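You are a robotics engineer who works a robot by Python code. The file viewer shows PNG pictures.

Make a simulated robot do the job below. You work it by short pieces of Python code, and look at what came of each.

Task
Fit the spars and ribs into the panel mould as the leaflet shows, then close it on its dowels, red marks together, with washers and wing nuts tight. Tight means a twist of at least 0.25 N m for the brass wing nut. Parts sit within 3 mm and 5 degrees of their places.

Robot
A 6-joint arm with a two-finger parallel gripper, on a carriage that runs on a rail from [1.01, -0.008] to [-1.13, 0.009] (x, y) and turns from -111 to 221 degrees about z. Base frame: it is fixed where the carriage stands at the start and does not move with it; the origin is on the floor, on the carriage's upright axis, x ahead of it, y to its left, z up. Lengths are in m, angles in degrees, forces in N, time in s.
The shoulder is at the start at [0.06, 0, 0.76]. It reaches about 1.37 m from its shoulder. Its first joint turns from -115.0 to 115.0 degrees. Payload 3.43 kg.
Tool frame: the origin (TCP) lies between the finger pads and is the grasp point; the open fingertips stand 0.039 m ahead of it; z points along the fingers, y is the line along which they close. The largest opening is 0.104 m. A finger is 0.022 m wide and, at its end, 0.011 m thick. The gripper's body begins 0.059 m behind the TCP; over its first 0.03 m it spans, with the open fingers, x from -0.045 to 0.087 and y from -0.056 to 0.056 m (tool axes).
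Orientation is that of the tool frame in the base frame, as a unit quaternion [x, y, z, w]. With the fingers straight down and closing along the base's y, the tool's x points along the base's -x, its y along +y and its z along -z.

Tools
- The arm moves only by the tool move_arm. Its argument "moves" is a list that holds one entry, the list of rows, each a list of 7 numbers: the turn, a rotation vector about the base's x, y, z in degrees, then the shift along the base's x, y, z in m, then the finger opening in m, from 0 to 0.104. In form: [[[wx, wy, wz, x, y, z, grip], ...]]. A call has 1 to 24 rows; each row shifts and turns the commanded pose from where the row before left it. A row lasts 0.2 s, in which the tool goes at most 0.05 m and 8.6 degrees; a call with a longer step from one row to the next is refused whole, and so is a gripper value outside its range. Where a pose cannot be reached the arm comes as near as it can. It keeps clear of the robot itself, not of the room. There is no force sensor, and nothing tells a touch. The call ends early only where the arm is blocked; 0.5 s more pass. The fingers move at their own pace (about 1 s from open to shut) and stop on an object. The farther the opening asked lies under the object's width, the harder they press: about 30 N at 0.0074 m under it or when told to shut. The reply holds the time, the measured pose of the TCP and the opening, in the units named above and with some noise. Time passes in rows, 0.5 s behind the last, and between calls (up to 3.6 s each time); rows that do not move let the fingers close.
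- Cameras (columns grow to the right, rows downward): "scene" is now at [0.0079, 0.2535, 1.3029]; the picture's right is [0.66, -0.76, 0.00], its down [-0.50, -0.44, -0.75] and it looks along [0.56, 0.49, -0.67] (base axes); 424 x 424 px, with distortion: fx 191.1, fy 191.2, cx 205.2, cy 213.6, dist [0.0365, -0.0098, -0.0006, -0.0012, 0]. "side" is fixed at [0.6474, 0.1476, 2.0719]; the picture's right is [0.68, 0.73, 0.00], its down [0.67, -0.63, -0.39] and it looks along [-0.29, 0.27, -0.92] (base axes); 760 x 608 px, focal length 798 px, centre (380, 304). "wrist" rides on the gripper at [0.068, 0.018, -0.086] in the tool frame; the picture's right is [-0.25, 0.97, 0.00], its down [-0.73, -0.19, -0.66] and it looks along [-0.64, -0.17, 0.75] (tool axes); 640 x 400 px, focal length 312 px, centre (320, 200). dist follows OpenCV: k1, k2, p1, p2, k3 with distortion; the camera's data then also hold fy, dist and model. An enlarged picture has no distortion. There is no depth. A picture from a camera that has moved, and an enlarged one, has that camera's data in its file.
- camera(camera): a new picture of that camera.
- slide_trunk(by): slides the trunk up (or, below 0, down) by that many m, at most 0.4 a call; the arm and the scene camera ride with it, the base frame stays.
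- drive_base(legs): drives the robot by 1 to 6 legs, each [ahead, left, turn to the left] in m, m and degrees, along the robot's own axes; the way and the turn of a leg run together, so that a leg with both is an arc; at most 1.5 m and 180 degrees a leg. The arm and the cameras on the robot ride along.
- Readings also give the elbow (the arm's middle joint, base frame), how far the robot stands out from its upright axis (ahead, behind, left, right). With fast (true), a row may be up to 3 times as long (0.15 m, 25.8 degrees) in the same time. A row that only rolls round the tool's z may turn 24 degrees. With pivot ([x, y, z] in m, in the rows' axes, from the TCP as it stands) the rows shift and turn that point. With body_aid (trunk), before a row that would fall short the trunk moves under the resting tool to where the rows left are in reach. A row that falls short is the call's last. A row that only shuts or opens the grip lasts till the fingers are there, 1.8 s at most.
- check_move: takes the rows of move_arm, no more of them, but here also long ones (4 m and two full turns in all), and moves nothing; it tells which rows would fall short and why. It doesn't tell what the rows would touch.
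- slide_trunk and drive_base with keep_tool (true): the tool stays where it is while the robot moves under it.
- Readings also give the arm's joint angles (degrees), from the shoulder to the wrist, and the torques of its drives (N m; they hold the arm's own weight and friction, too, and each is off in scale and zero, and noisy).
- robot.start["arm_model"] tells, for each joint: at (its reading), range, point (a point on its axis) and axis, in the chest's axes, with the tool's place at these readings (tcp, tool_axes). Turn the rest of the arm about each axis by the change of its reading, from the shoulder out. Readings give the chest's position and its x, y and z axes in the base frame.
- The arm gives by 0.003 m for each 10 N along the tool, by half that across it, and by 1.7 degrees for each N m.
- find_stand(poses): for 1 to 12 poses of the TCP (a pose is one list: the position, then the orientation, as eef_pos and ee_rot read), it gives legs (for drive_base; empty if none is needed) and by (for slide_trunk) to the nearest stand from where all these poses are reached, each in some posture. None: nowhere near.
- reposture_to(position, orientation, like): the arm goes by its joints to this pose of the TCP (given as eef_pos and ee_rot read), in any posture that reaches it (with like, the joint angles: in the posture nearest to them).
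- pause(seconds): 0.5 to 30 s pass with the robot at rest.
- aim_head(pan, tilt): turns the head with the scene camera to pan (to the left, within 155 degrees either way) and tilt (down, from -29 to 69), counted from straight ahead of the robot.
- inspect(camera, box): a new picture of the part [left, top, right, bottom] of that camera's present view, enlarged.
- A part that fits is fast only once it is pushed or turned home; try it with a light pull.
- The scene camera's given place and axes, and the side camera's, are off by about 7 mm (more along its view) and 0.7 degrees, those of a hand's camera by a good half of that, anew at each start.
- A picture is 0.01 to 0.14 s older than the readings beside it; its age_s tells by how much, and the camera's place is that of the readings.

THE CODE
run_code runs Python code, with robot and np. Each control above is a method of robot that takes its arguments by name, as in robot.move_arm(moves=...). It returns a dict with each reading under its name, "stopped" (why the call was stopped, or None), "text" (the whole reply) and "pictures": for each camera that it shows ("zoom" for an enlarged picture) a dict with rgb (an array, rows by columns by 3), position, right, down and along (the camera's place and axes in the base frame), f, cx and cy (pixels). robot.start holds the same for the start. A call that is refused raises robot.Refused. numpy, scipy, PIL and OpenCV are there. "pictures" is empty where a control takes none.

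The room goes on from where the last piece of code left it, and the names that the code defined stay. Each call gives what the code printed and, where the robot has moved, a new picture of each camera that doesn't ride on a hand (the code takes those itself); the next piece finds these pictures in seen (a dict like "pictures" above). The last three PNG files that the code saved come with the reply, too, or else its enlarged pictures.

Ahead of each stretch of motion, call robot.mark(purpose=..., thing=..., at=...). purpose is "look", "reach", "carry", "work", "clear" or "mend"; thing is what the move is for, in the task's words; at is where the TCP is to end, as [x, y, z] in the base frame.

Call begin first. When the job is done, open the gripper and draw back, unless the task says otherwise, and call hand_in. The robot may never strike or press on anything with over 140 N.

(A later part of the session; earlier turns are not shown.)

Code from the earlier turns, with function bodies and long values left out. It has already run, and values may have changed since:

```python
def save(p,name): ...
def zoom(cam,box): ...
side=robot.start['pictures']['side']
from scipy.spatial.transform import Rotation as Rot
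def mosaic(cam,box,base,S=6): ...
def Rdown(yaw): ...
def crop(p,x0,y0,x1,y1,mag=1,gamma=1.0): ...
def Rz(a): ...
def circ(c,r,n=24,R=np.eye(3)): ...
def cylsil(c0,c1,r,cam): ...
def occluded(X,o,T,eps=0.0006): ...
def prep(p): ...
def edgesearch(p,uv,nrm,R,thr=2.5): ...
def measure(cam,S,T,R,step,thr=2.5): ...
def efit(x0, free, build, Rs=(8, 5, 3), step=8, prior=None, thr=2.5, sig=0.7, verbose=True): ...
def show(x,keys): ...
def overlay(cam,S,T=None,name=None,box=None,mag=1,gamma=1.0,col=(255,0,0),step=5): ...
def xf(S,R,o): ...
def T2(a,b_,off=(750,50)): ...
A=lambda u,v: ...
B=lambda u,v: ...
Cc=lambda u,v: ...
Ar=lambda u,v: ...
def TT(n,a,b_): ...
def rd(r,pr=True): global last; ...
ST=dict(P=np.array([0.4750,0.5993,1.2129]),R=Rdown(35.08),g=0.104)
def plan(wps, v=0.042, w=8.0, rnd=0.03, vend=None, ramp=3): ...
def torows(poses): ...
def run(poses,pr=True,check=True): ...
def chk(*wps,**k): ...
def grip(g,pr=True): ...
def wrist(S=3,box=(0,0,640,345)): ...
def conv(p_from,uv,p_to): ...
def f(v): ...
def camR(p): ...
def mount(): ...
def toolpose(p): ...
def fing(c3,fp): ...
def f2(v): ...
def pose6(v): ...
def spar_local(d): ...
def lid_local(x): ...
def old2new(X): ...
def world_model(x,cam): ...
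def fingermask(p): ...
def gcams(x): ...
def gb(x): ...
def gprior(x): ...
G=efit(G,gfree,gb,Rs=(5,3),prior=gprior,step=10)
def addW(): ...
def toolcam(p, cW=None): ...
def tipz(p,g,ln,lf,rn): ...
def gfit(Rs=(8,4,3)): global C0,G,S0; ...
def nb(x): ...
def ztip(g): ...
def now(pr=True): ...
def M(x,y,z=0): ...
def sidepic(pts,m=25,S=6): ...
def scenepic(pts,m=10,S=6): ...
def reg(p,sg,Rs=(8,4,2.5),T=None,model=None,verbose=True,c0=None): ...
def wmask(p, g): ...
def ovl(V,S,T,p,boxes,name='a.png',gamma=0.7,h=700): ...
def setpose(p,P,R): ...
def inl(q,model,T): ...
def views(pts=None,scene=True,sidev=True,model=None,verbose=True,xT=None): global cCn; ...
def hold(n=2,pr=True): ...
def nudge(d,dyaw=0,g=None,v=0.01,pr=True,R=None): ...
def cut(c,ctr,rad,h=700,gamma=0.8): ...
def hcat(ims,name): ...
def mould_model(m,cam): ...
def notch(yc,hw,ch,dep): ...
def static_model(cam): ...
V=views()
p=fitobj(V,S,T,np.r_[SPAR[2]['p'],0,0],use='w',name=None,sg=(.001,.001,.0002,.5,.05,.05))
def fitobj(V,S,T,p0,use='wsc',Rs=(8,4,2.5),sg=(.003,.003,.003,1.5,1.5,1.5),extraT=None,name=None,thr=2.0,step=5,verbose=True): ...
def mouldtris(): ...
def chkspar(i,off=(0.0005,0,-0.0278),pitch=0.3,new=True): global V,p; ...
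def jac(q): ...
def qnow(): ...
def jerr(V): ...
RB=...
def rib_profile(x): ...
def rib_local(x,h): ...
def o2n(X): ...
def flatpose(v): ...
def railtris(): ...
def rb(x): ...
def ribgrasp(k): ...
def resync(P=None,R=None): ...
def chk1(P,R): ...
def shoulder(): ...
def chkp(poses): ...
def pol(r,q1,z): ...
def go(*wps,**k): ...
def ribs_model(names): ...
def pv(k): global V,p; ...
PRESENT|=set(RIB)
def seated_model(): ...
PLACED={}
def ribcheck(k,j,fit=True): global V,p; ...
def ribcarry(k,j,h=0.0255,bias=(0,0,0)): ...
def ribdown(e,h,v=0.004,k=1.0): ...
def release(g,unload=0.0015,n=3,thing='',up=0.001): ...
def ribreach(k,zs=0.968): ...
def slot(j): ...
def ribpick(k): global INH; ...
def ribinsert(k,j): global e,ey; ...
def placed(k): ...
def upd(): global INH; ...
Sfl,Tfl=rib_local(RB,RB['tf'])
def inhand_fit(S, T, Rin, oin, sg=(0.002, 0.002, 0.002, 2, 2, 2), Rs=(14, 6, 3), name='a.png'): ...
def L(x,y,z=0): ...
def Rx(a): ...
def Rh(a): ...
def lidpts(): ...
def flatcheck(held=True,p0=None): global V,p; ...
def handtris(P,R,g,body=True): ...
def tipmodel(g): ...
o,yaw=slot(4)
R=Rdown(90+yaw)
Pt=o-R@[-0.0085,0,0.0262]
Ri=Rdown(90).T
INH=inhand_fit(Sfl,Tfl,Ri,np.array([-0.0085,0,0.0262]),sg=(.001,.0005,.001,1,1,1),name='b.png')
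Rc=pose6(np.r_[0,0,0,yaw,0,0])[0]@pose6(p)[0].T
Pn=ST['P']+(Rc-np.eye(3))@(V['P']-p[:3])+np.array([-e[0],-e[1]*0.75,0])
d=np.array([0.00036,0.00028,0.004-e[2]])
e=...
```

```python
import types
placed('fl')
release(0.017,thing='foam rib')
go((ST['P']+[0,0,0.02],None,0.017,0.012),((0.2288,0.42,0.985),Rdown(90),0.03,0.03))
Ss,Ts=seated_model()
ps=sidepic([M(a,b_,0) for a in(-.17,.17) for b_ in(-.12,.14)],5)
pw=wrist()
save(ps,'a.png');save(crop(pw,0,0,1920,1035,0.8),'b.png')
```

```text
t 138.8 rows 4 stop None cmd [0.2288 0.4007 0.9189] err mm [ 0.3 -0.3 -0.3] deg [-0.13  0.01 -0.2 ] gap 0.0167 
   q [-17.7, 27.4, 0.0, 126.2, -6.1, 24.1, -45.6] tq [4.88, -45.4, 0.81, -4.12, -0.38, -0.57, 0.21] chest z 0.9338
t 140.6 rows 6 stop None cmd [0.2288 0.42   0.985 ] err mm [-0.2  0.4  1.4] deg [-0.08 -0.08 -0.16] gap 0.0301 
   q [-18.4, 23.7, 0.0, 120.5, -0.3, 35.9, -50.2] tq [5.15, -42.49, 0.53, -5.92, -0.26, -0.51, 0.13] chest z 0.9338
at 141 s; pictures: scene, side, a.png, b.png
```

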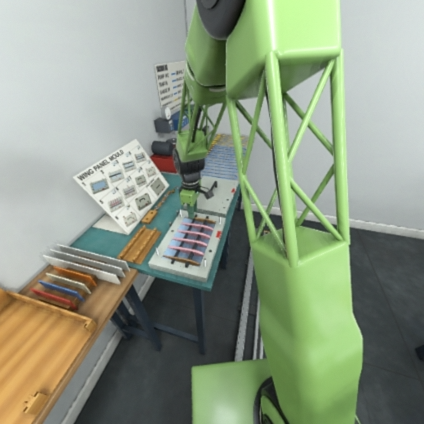

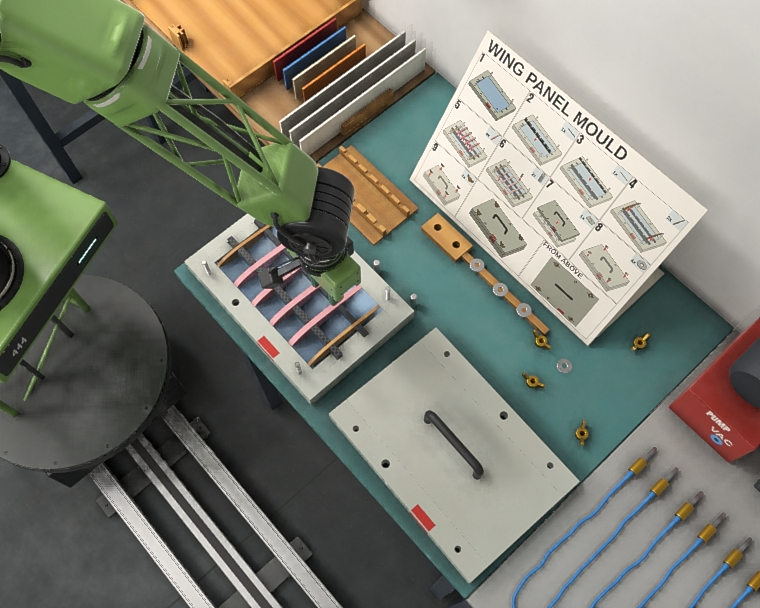

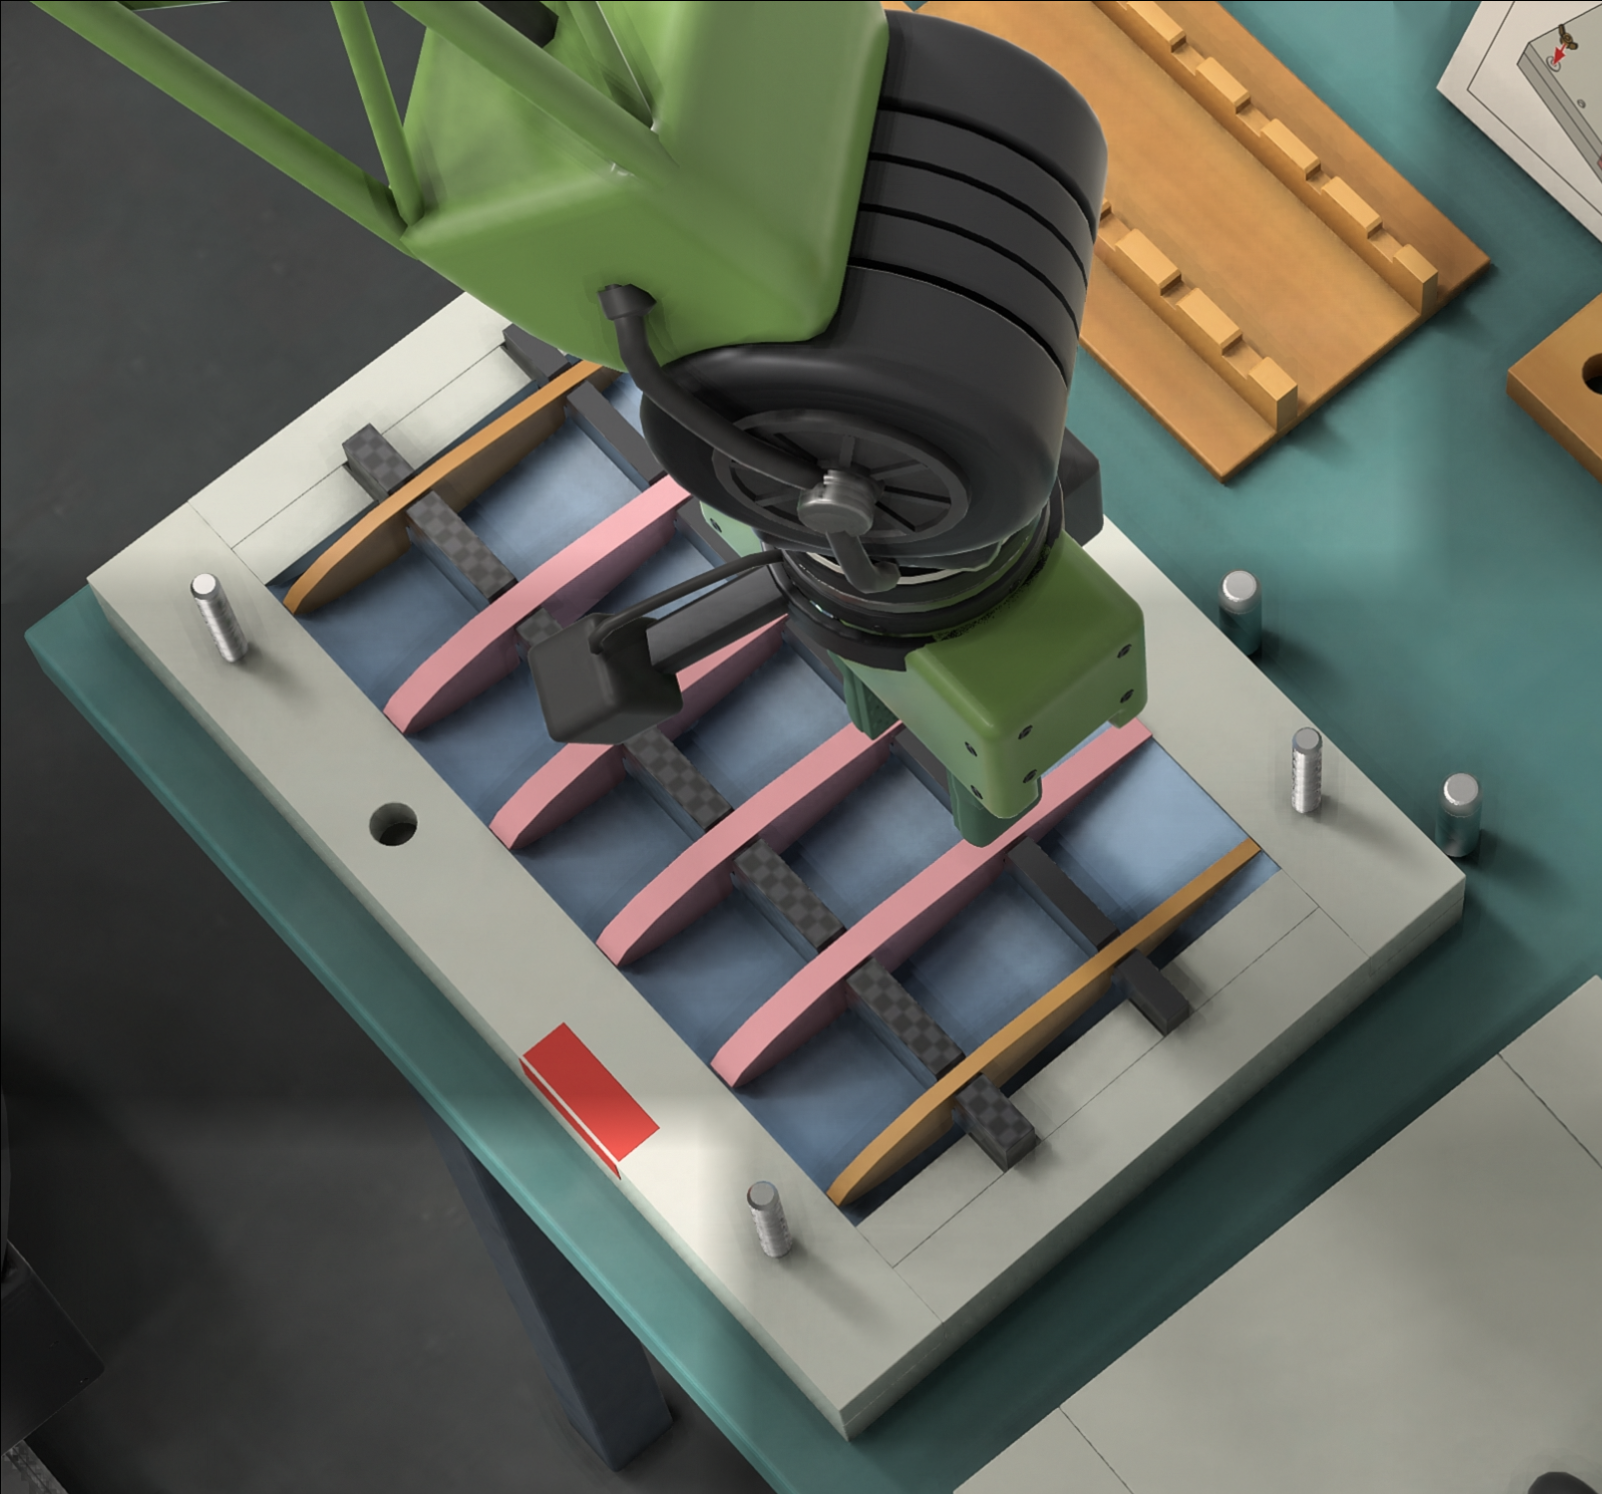

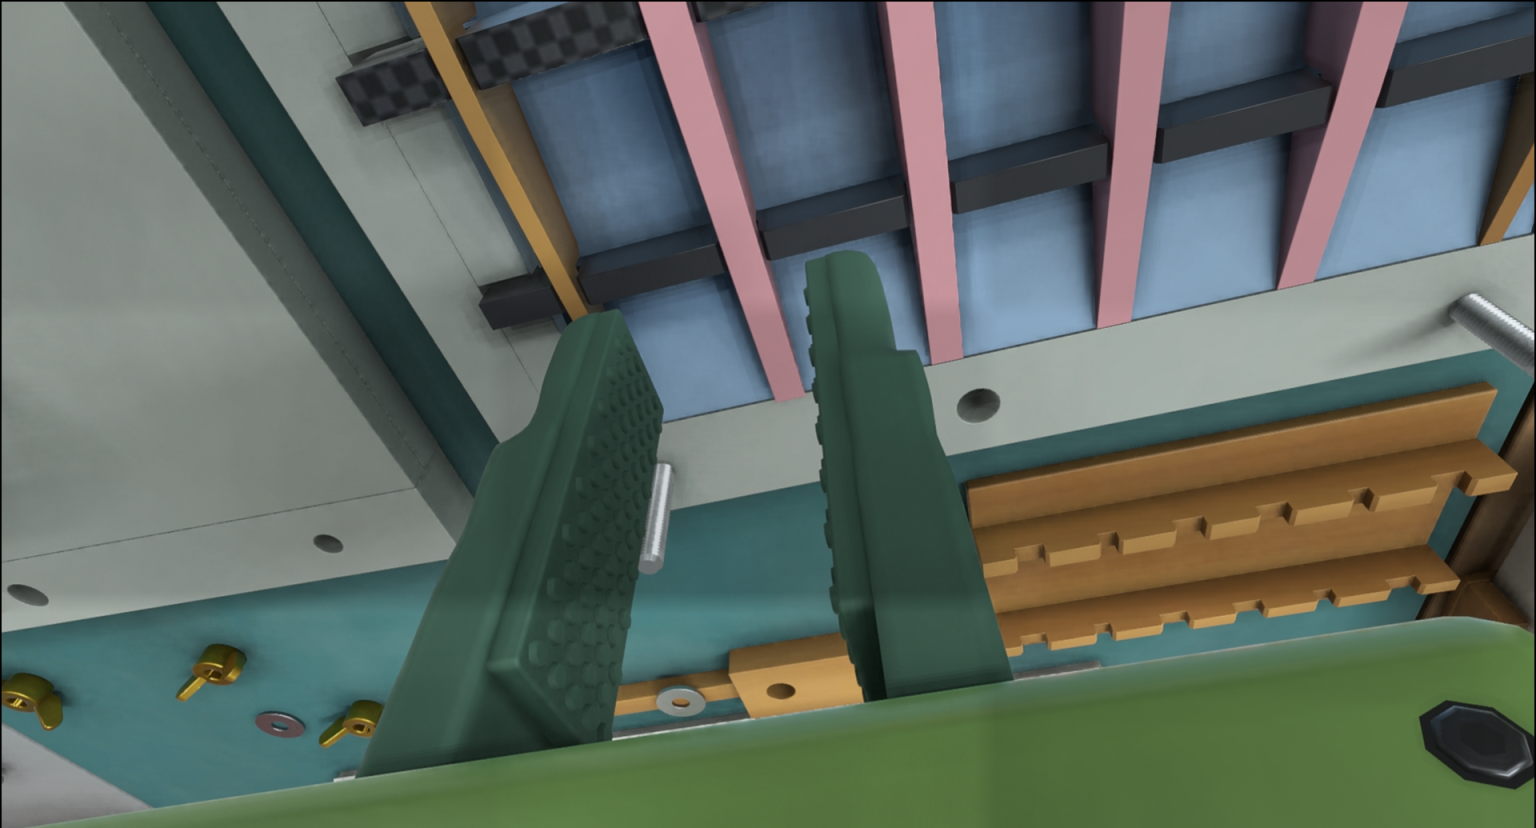

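```python
Ss,Ts=seated_model()
V=views([M(a,b_,0) for a in(-.17,.17) for b_ in(-.12,.14)],verbose=False,model=lambda c:np.concatenate([mould_model(G,c),Ss]),xT=Ts)
print('seen-cmd',((V['P']-ST['P'])*1000).round(2))
for k,j in (('p1',0),('r0',1),('r3',2),('r5',3),('fl',4),('p4',5)):
    o,yaw=slot(j);S,T=rib_local(RB,RB['tp'] if k[0]=='p' else RB['tf'])
    sv=PLACED.pop(k);_,T2_=seated_model();PLACED[k]=sv
    q=fitobj(V,S,T,sv,Rs=(5,3,2),sg=(.001,.001,.001,.8,.8,.8),extraT=T2_,verbose=False)
    print(k,((q[:3]-o)*1000).round(2),(q[3:]-[yaw,0,0]).round(2))
z1=zoom('side',[500,310,660,450]);z2=zoom('side',[415,110,625,330])
save(z1,'a.png');save(crop(pw,0,730,600,1035,3),'b.png');save(mosaic('side',[415,110,665,345],side,6),'c.png')
```

```text
seen-cmd [-0.99 -2.08  0.33]
p1 [-0.09 -0.24 -0.51] [-0.1   0.33  0.11]
r0 [-0.03  0.2  -0.86] [ 0.13  0.41 -0.  ]
r3 [ 0.04 -0.36 -0.56] [0.21 0.34 0.19]
r5 [-0.47 -0.28 -0.53] [0.06 0.33 0.05]
fl [-0.    0.58 -0.31] [0.35 0.22 0.45]
p4 [ 0.2  -0.45 -0.7 ] [ 0.06 -0.26  0.19]
at 141 s; pictures: a.png, b.png, c.png
```

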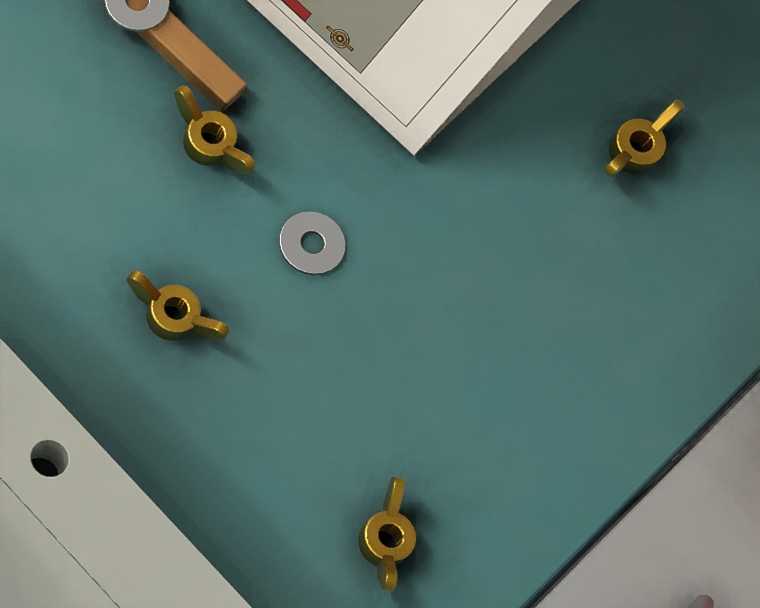

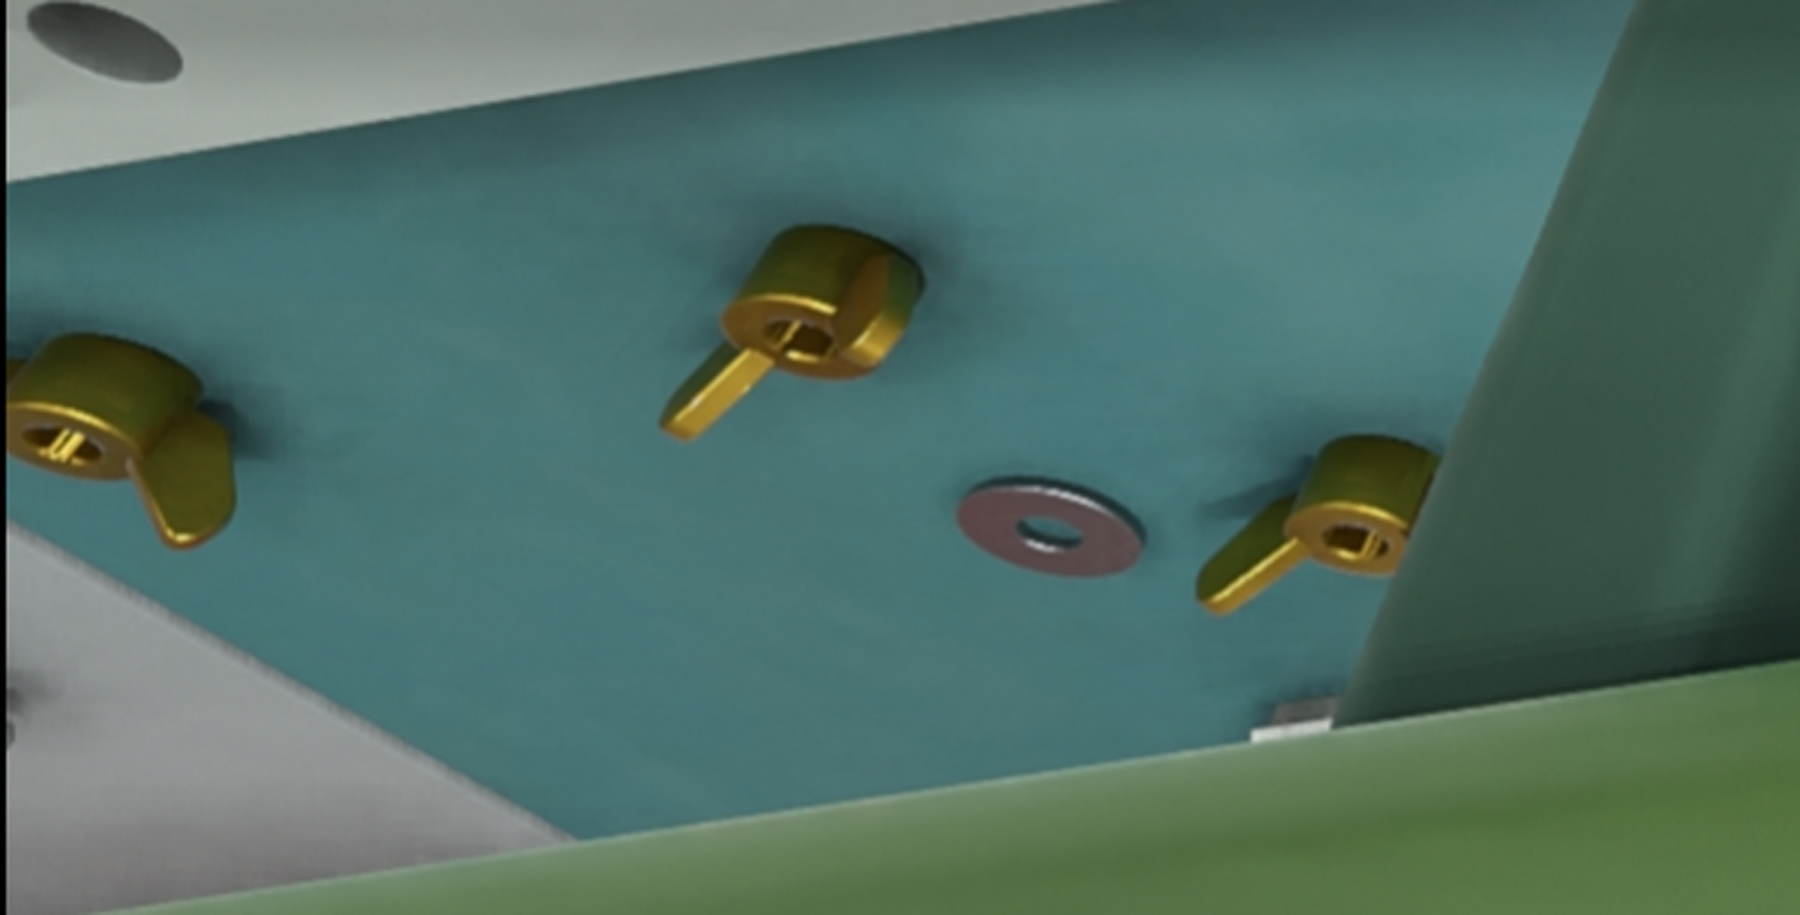

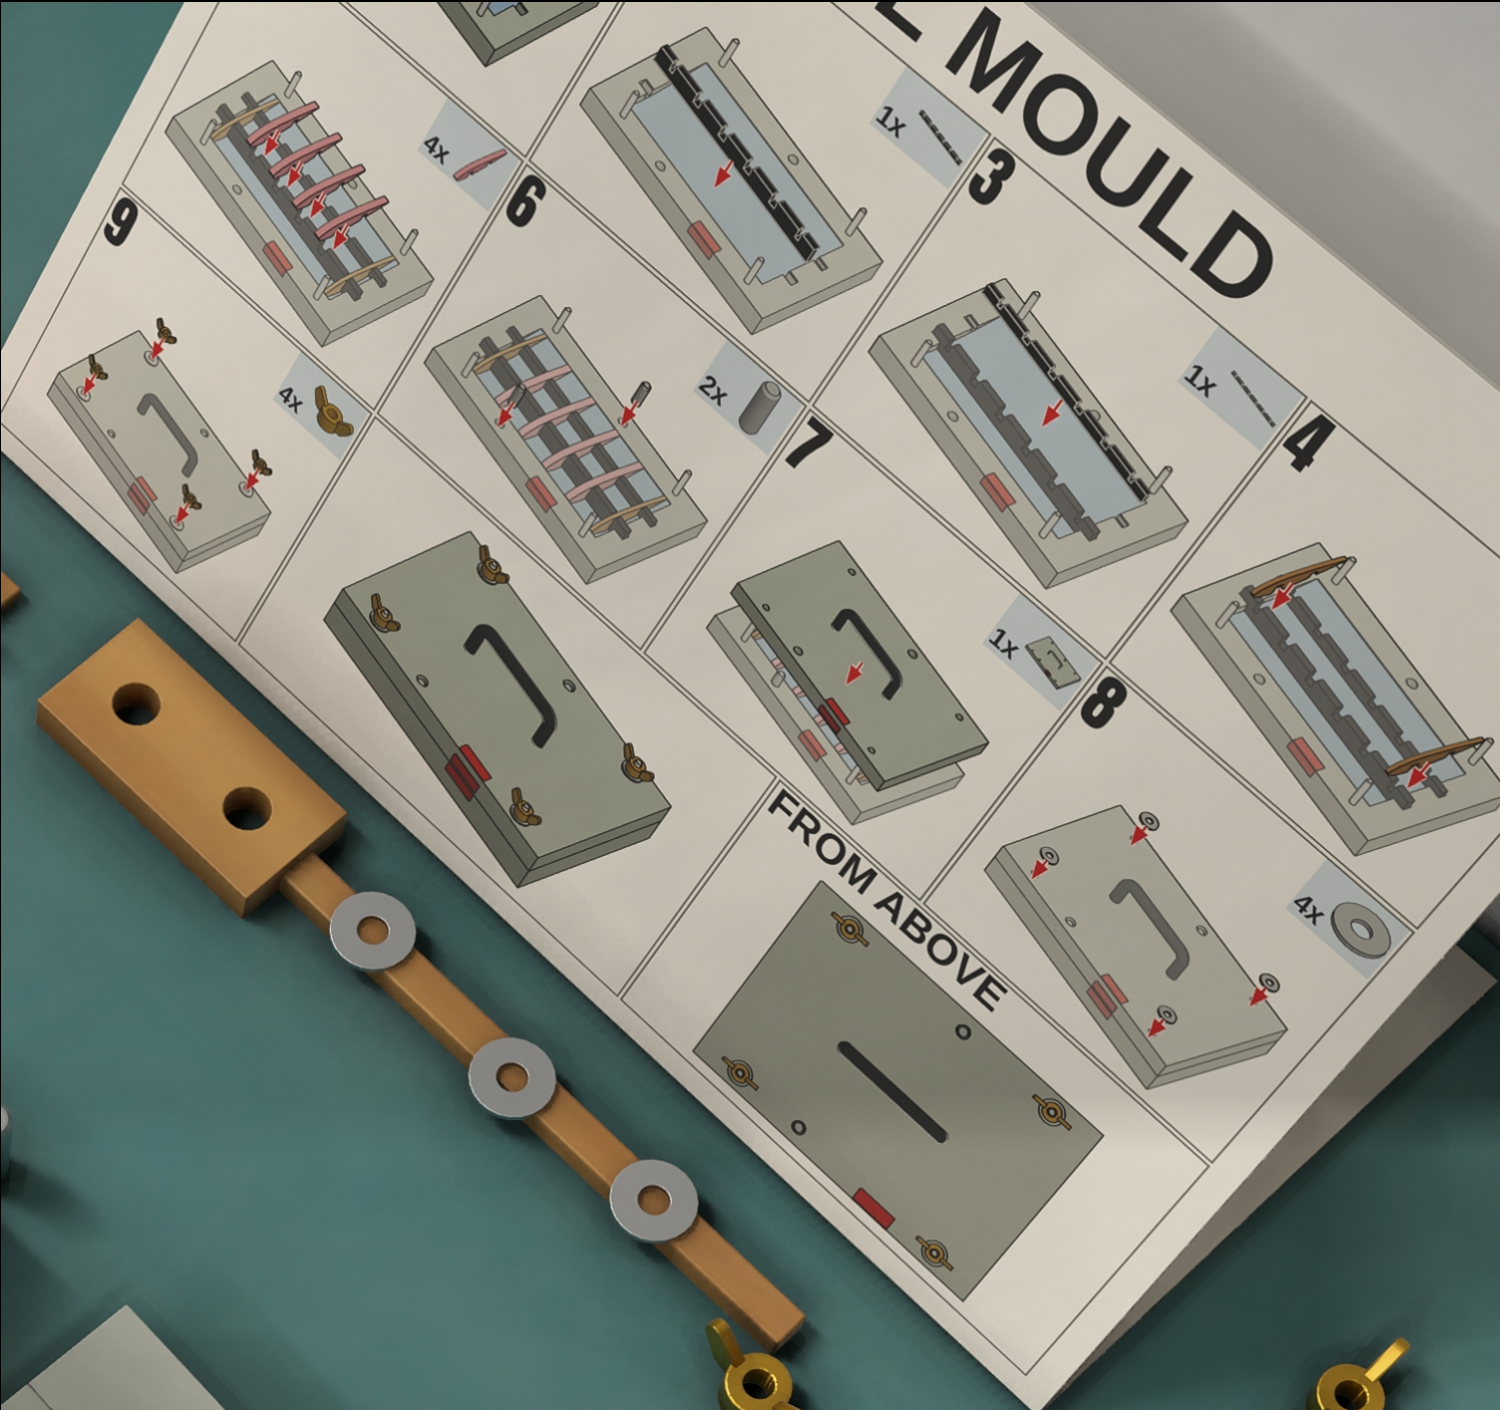

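```python
robot.mark(purpose='reach',thing='dowel',at=[float(G['d1'][0]),float(G['d1'][1]),0.905])
r=rd(robot.drive_base(legs=[[0,0,21.0]],keep_tool=True))
print(r['text'][:600])
resync(R=Rdown(90));sh,hd=shoulder();HEAD=hd;cCn=np.zeros(6);print(sh,hd,ST['P'])
now()
for nm,P_,yw in [('d1',(0.2195,0.531,0.905),90),('d2',(0.3046,0.533,0.905),90),('hF',M(0.015,0.093,0.025),90),('hN',M(-0.045,-0.093,0.025),90),('lid',(0.52,0.408,0.925),0),('lid up',(0.52,0.408,1.0),0),('m',M(0,0,0.06),0),('NL',M(-.115,-.093,0.05),90),('FL',M(-.115,.093,0.05),90),('NR',M(.115,-.093,0.05),90),('FR',M(.115,.093,0.05),90),('D',(0.60,0.757,0.885),90),('C',(0.64,0.575,0.885),90)]:
    print(nm,end=' ');chk1(np.array(P_),Rdown(yw))
```

```text
t 143.9 stop None pos [0.2314, 0.4178, 0.9837] rot [-0.706, 0.708, 0.001, -0.001] gap 0.0301 
  q [4.7, 23.6, 0.0, 120.8, 0.1, 35.8, -52.9] tq [4.48, -43.5, 1.03, -5.76, -0.4, -0.5, 0.25] base [-0.316, 0.0029, 41.5] chest [-0.3136, 0.0031, 0.9338]
t: 143.9
eef_pos: [0.2314, 0.4178, 0.9837]
ee_rot: [-0.706, 0.708, 0.001, -0.001]
finger_gap: 0.0301
joint angles: [4.7, 23.6, 0.0, 120.8, 0.1, 35.8, -52.9]
joint torques: [4.48, -43.5, 1.03, -5.76, -0.4, -0.5, 0.25]
elbow: [-0.0133, 0.2342, 1.5455]
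trunk travel left (down, up): [-0.548, 0.442]
robot x, y, heading: [-0.316, 0.0029, 41.5]
stands out: [1.243, 0.868, 0.802, 1.141]
chest position: [-0.3136, 0.0031, 0.9338]
chest axes: [[0.7476, 0.6641, 0.0], [-0.6641, 0.7476, 0.0001], [0.0001, 0.0, 1.0]]
head pan, tilt: [-5.0, 40.1]
[-0.2687  0.0429  0.9338] 41.61498192266732 [0.2314 0.4171 0.9838]
tool [0.2313 0.4156 0.9839] -cmd mm [-0.06 -1.45  0.16] deg [-0.071  0.248 -0.234] age 0.027
d1 [0.22  0.531 0.905] every row is in reach
d2 [0.305 0.533 0.905] every row is in reach
hF [0.177 0.501 0.915] every row is in reach
hN [0.116 0.315 0.915] every row is in reach
lid [0.52  0.408 0.925] every row is in reach
lid up [0.52  0.408 1.   ] every row is in reach
m [0.162 0.408 0.95 ] every row is in reach
NL [0.046 0.315 0.94 ] every row is in reach
FL [0.047 0.501 0.94 ] every row is in reach
NR [0.276 0.314 0.94 ] every row is in reach
FR [0.277 0.5   0.94 ] every row is in reach
D [0.6   0.757 0.885] every row is in reach
C [0.64  0.575 0.885] every row is in reach
at 144 s; pictures: scene, side
```

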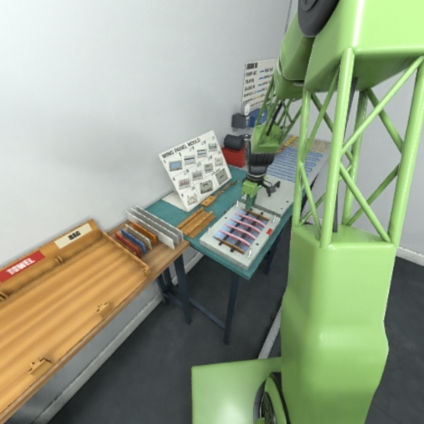

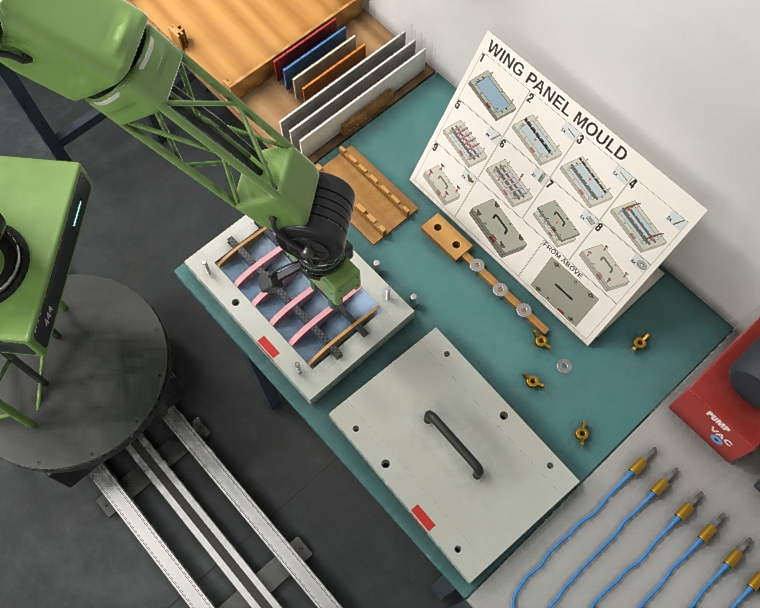

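```python
print(PRESENT)
robot.mark(purpose='reach',thing='dowel',at=[0.2195,0.5315,0.905])
go(((0.2205,0.525,0.955),Rdown(90),0.03),((0.2195,0.5315,0.932),None,0.03,0.02))
Ss,Ts=seated_model()
def smodel(c): return np.concatenate([static_model(c),Ss])
V=views([G['d1']+[a,b_,0] for a in(-.06,.06) for b_ in(-.05,.05)],verbose=True,model=smodel,xT=Ts)
overlay(V['w'],smodel(V['w']),np.concatenate([V['w']['T'],Ts]),'a.png',mag=0.8)
hcat([cut(V['s'],G['d1'],0.05),cut(V['c'],G['d1'],0.06)],'b.png')
```

```text
{'lid', 'w1', 'w4', 'w3', 'd2', 'd1', 'w2'}
t 145.5 rows 6 stop None cmd [0.2195 0.5315 0.932 ] err mm [-0.2  1.   0.7] deg [-0.16  0.16 -0.16] gap 0.0301 
   q [-3.5, 30.9, 0.0, 114.8, 0.1, 34.5, -44.7] tq [5.54, -51.85, 1.39, -5.16, -0.24, -0.54, -0.03] chest z 0.9338
tool [0.2188 0.5315 0.9326] -cmd mm [-0.72  0.05  0.64] deg [-0.243  0.232 -0.279] age 0.025
   inliers 476 [0.1958 0.4676 1.0184]
   inliers 468 [0.1958 0.4676 1.0184]
   inliers 475 [0.1958 0.4676 1.0184]
seen tool [0.2191 0.5311 0.9324] -cmd mm [-0.35 -0.44  0.41] deg [-0.152  0.141 -0.302]
n [1031] med [0.35]
   reg [ 0.0009  0.0009  0.0004  0.0004  0.0005 -0.0006] sd [0.0004 0.0004 0.0003 0.0005 0.0004 0.0003]

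Python died in this piece (out of memory, or a crash in a library). The names are as they were before it; the robot is as its last call left it.
at 146 s; pictures: scene, side, 1803_zoom.png, 1804_zoom.png, 1805_zoom.png
```

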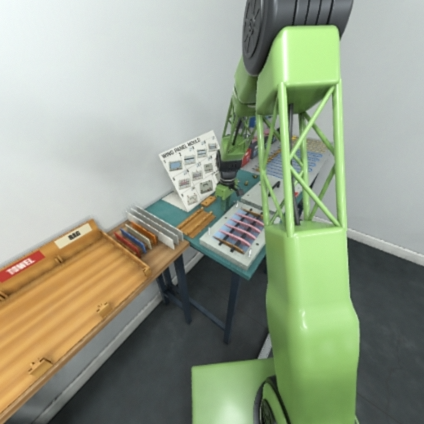

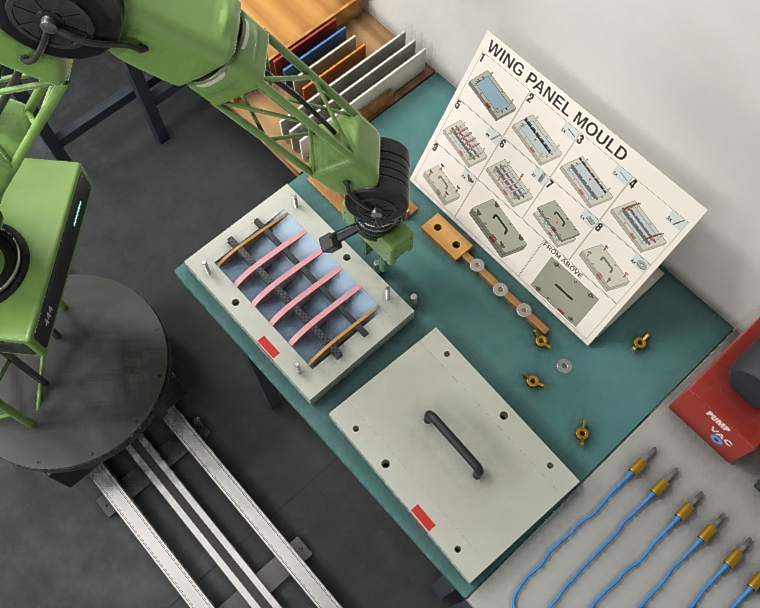

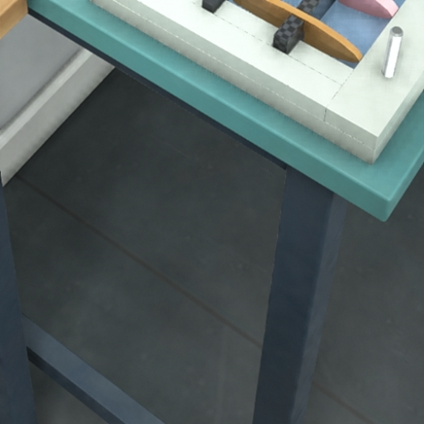

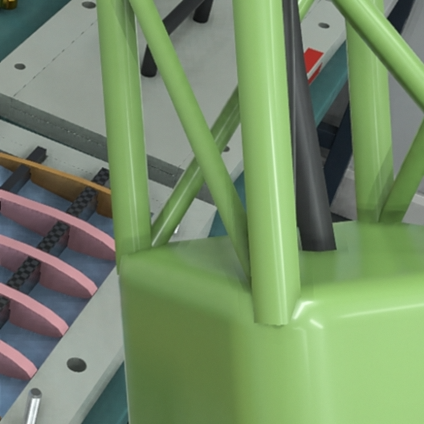

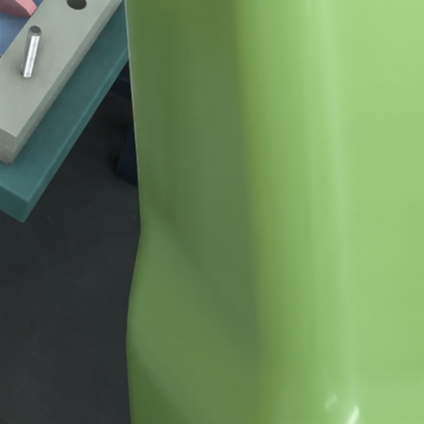

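```python
ST['P']=np.array([0.2195,0.5315,0.932]);ST['R']=Rdown(90);ST['g']=0.03
last=dict(last);last['eef_pos']=[0.2193,0.5325,0.9327];last['finger_gap']=0.0301;last['joint angles']=[-3.5, 30.9, 0.0, 114.8, 0.1, 34.5, -44.7]
now()
import sys,resource
print(resource.getrusage(resource.RUSAGE_SELF).ru_maxrss/1e3,'MB')
def sz(o,d=0):
    if isinstance(o,np.ndarray): return o.nbytes
    if d>4: return 0
    if isinstance(o,dict): return sum(sz(v,d+1) for v in o.values())
    if isinstance(o,(list,tuple)): return sum(sz(v,d+1) for v in o)
    return 0
big=sorted([(sz(v)/1e6,k) for k,v in list(globals().items()) if not k.startswith('__')],reverse=True)[:40];print([(round(a),k) for a,k in big])
```

```text
tool [0.2188 0.5315 0.9326] -cmd mm [-0.72  0.05  0.64] deg [-0.243  0.232 -0.279] age 0.025
820.632 MB
[(273, 'cs'), (267, 'CAMS'), (135, 'side0'), (135, 'S0'), (130, 'MS'), (127, 'W'), (73, 'V'), (36, 'scene0'), (36, 'c2'), (36, 'C0'), (36, 'ps'), (33, 'vv'), (33, 'uu'), (32, 'w_'), (32, 'c'), (30, 'pw'), (16, 'my'), (16, 'mx'), (12, 'out'), (12, 'leaf'), (9, 'ims'), (2, 'pc'), (2, 'PC'), (2, 'a'), (2, 'b_'), (2, 'seen'), (2, 'PS'), (1, 'zs2'), (1, 'zs'), (1, 'zn'), (1, 'zl'), (1, 'z2'), (1, 'z1'), (1, 'side'), (1, 'sd'), (1, 'za'), (1, 'wbase'), (1, 'w'), (1, 'scene'), (1, 'zc2')]
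at 146 s; pictures: none, as the robot has not moved
```

```python
_occ0=occluded
def occluded(X,o,T,eps=0.0006):
    if T is None or len(T)==0 or len(X)==0: return np.zeros(len(X),bool)
    n=max(20,int(150000/len(T)))
    return np.concatenate([_occ0(X[i:i+n],o,T,eps) for i in range(0,len(X),n)])
used=set()
def names(co):
    s=set(co.co_names)
    for c_ in co.co_consts:
        if hasattr(c_,'co_names'): s|=names(c_)
    return s
for k,f in list(globals().items()):
    if isinstance(f,types.FunctionType) and f.__globals__ is globals():
        for n_ in names(f.__code__)&{'cs','CAMS','side0','MS','vv','uu','w_','c2','mx','my','out','leaf','scene0'}: print(k,n_)
for k in ['cs','CAMS','MS','vv','uu','w_','c2','ps','ims','out']:
    globals().pop(k,None)
import gc;gc.collect()
Ss,Ts=seated_model()
def smodel(c): return np.concatenate([static_model(c),Ss])
V=views([G['d1']+[a,b_,0] for a in(-.06,.06) for b_ in(-.05,.05)],verbose=True,model=smodel,xT=Ts)
overlay(V['w'],smodel(V['w']),np.concatenate([V['w']['T'],Ts]),'a.png',mag=0.8)
hcat([cut(V['s'],G['d1'],0.05),cut(V['c'],G['d1'],0.06)],'b.png')
print(resource.getrusage(resource.RUSAGE_SELF).ru_maxrss/1e3,'MB')
```

```text
b CAMS
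mount MS
gcams side0
gcams scene0
addW MS
tool [0.2188 0.5315 0.9326] -cmd mm [-0.72  0.05  0.64] deg [-0.243  0.232 -0.279] age 0.025
   inliers 476 [0.1958 0.4676 1.0184]
   inliers 467 [0.1958 0.4676 1.0184]
   inliers 476 [0.1958 0.4676 1.0184]
seen tool [0.2191 0.5311 0.9324] -cmd mm [-0.35 -0.44  0.41] deg [-0.152  0.142 -0.302]
n [1031] med [0.35]
   reg [ 0.0009  0.0009  0.0004  0.0004  0.0005 -0.0006] sd [0.0004 0.0004 0.0003 0.0005 0.0004 0.0003]
820.632 MB
at 146 s; pictures: a.png, b.png
```

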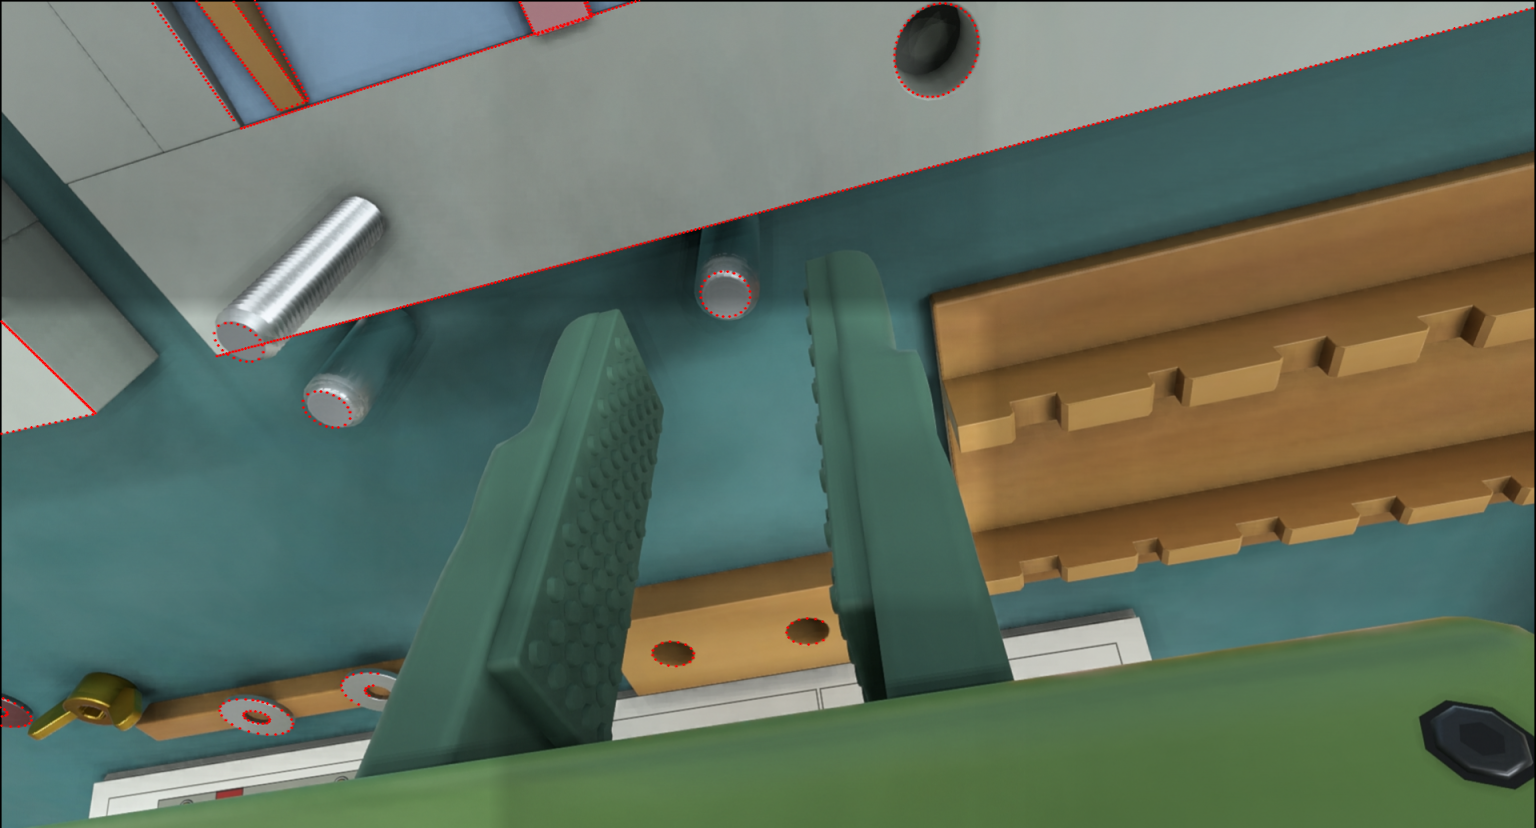

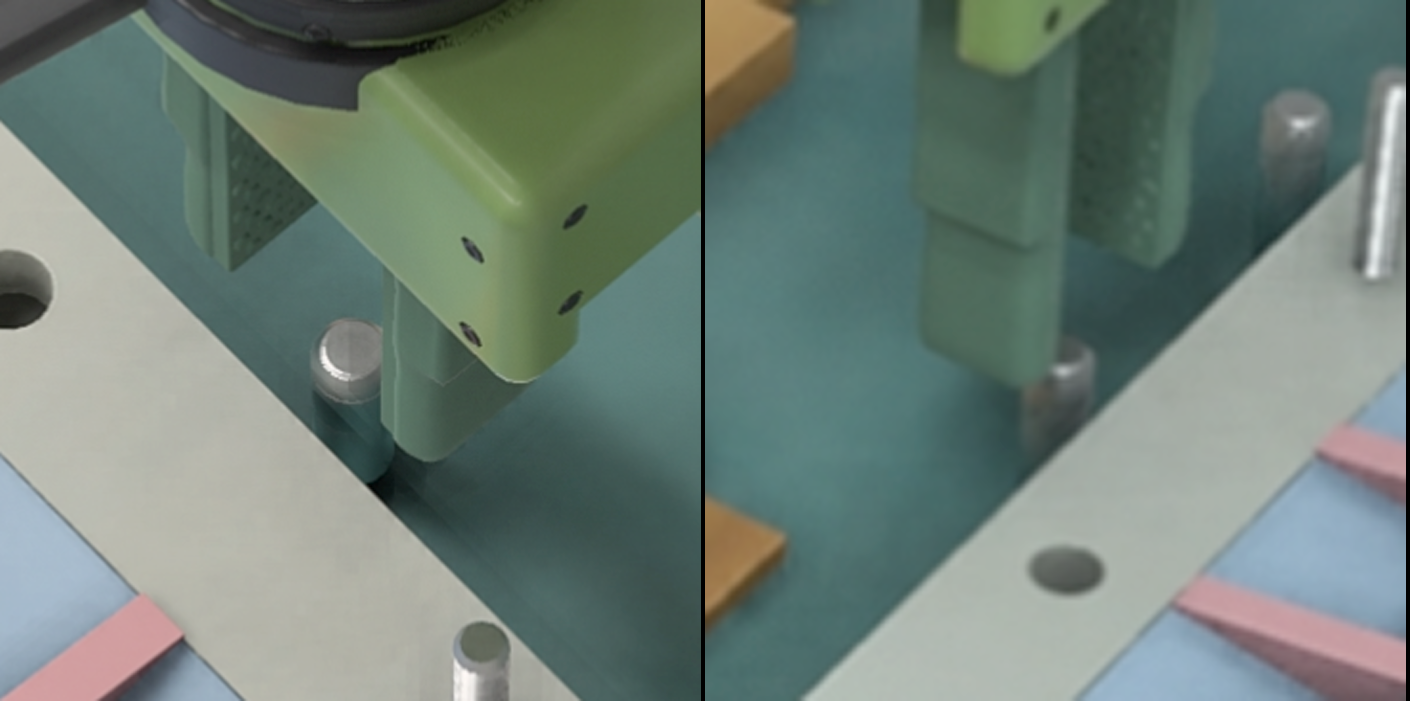

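```python
hF=M(0.015,0.093,0);hN=M(-0.045,-0.093,0)
ims=[]
for d in (0.014,0.018,0.022):
    c=cut(V['w'],hF+[0,0,-0.004],0.011,h=500,gamma=0.6)
    ims.append(overlay(c,circ(hF-[0,0,d],0.0062),None,None,step=12))
hcat(ims,'a.png')
# dowel model
def dowel_local(cam=None,R=np.eye(3),o=np.zeros(3),Ld=0.035):
    S=[circ((0,0,0),G['dr'],16)]
    if cam is not None:
        cl=dict(position=R.T@(cam['position']-o))
        S.append(cylsil((0,0,-0.004),(0,0,-Ld+0.004),0.006,cl))
    return np.concatenate(S)
def cyltris(r,z0,z1,n=12,c=(0,0)):
    a=np.linspace(0,2*np.pi,n+1);x=c[0]+r*np.cos(a);y=c[1]+r*np.sin(a);T=[]
    for i in range(n):
        T+=[[(x[i],y[i],z0),(x[i+1],y[i+1],z0),(x[i],y[i],z1)],[(x[i+1],y[i+1],z0),(x[i+1],y[i+1],z1),(x[i],y[i],z1)],[(c[0],c[1],z1),(x[i],y[i],z1),(x[i+1],y[i+1],z1)],[(c[0],c[1],z0),(x[i],y[i],z0),(x[i+1],y[i+1],z0)]]
    return np.array(T,float)
for k in('d1','d2'):
    q=fitobj(V,dowel_local,None,np.r_[G[k],0],use='ws',Rs=(5,3,2),sg=(.002,.002,.002,0.01),extraT=mouldtris(),step=3)
    print(k,q,G[k])
    if k=='d1': ovl(V,dowel_local,None,q,[('w',G[k]-[0,0,0.008],0.018),('s',G[k]-[0,0,0.012],0.02)],'b.png')
```

```text
n [87, 27] med [0.25, 0.69]
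pose [0.2195 0.5289 0.8948 0.    ] sd mm [0.09 0.12 0.23] [0.01] slack mm [array([ 0.12, -0.05, -0.06]), array([-0.09,  0.04,  0.04])]
d1 [0.2195 0.5289 0.8948 0.    ] [0.2195 0.5287 0.8946]
n [95, 57] med [0.25, 0.16]
pose [ 0.3044  0.5317  0.8947 -0.    ] sd mm [0.09 0.1  0.16] [0.01] slack mm [array([-0.07, -0.16, -0.03]), array([0.05, 0.11, 0.02])]
d2 [ 0.3044  0.5317  0.8947 -0.    ] [0.3047 0.5313 0.8954]
at 146 s; pictures: a.png, b.png
```

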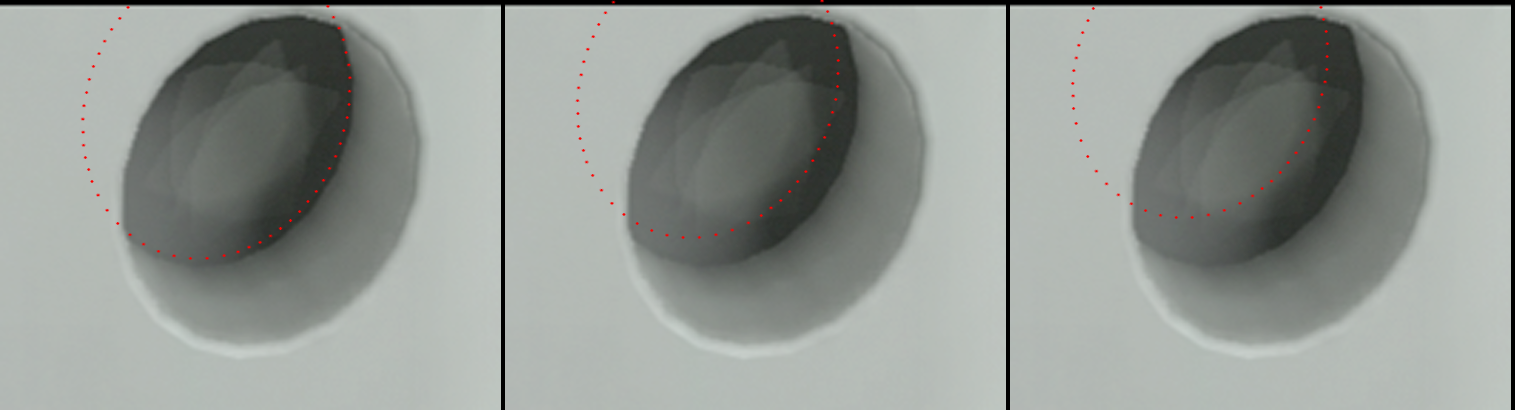

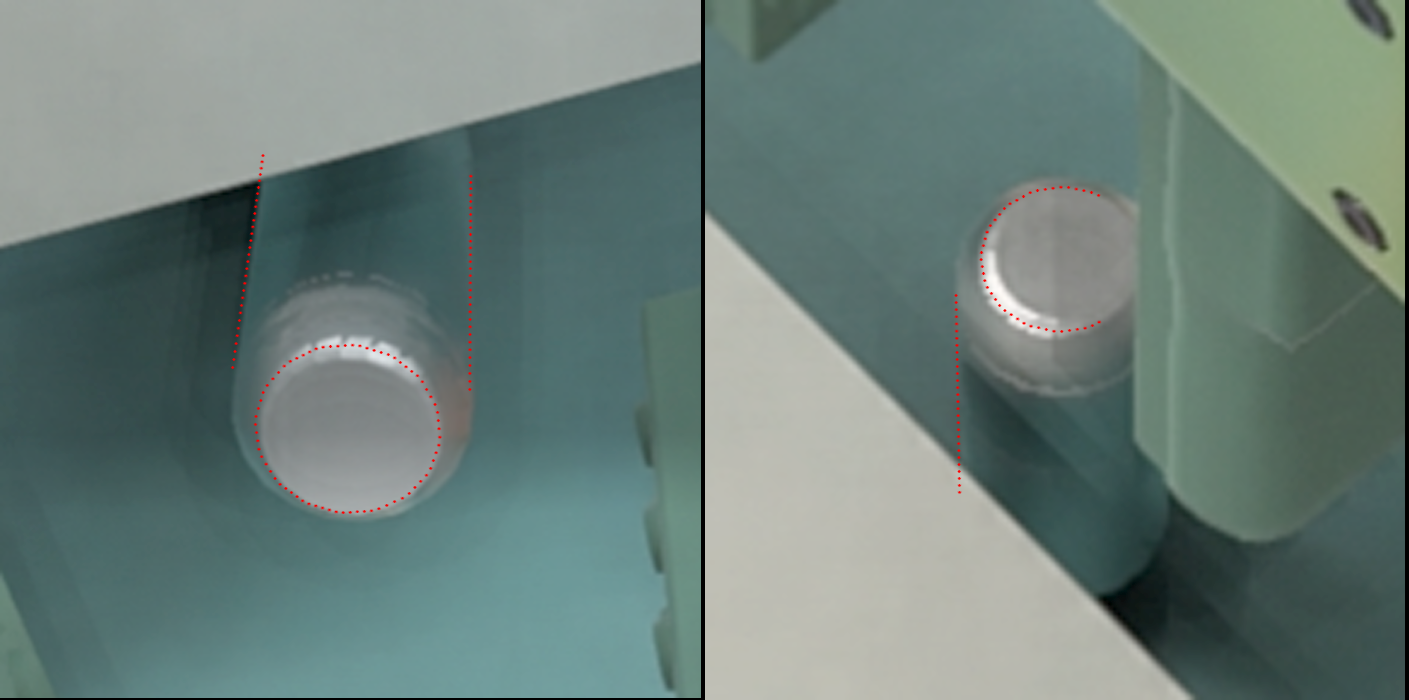

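```python
G['d1']=np.array([0.2195,0.5289,0.8948]);G['d2']=np.array([0.3044,0.5317,0.8947])
go(((0.2198,0.5315,0.9005),None,0.024,0.014))
grip(0.004);now()
P1=ST['P'].copy()
pw=wrist();save(crop(pw,400,100,1500,900,1),'a.png')
```

```text
t 146.8 rows 5 stop None cmd [0.2198 0.5315 0.9005] err mm [-0.8 -0.8  1.1] deg [-0.16  0.16 -0.16] gap 0.024 
   q [-3.5, 33.0, 0.0, 116.0, 0.1, 31.3, -44.7] tq [4.73, -53.23, 0.55, -3.82, -0.35, -0.66, 0.2] chest z 0.9338
t 147.6 rows 1 stop None cmd [0.2198 0.5315 0.9005] err mm [-0.8 -0.9  1.1] deg [-0.16  0.16 -0.16] gap 0.0119 
   q [-3.5, 33.0, 0.0, 116.0, 0.1, 31.3, -44.7] tq [5.04, -52.17, 0.74, -5.2, -0.35, -0.54, 0.13] chest z 0.9338
tool [0.2209 0.5318 0.9015] -cmd mm [1.14 0.31 1.  ] deg [-0.123  0.176 -0.341] age 0.019
at 148 s; pictures: scene, side, a.png
```

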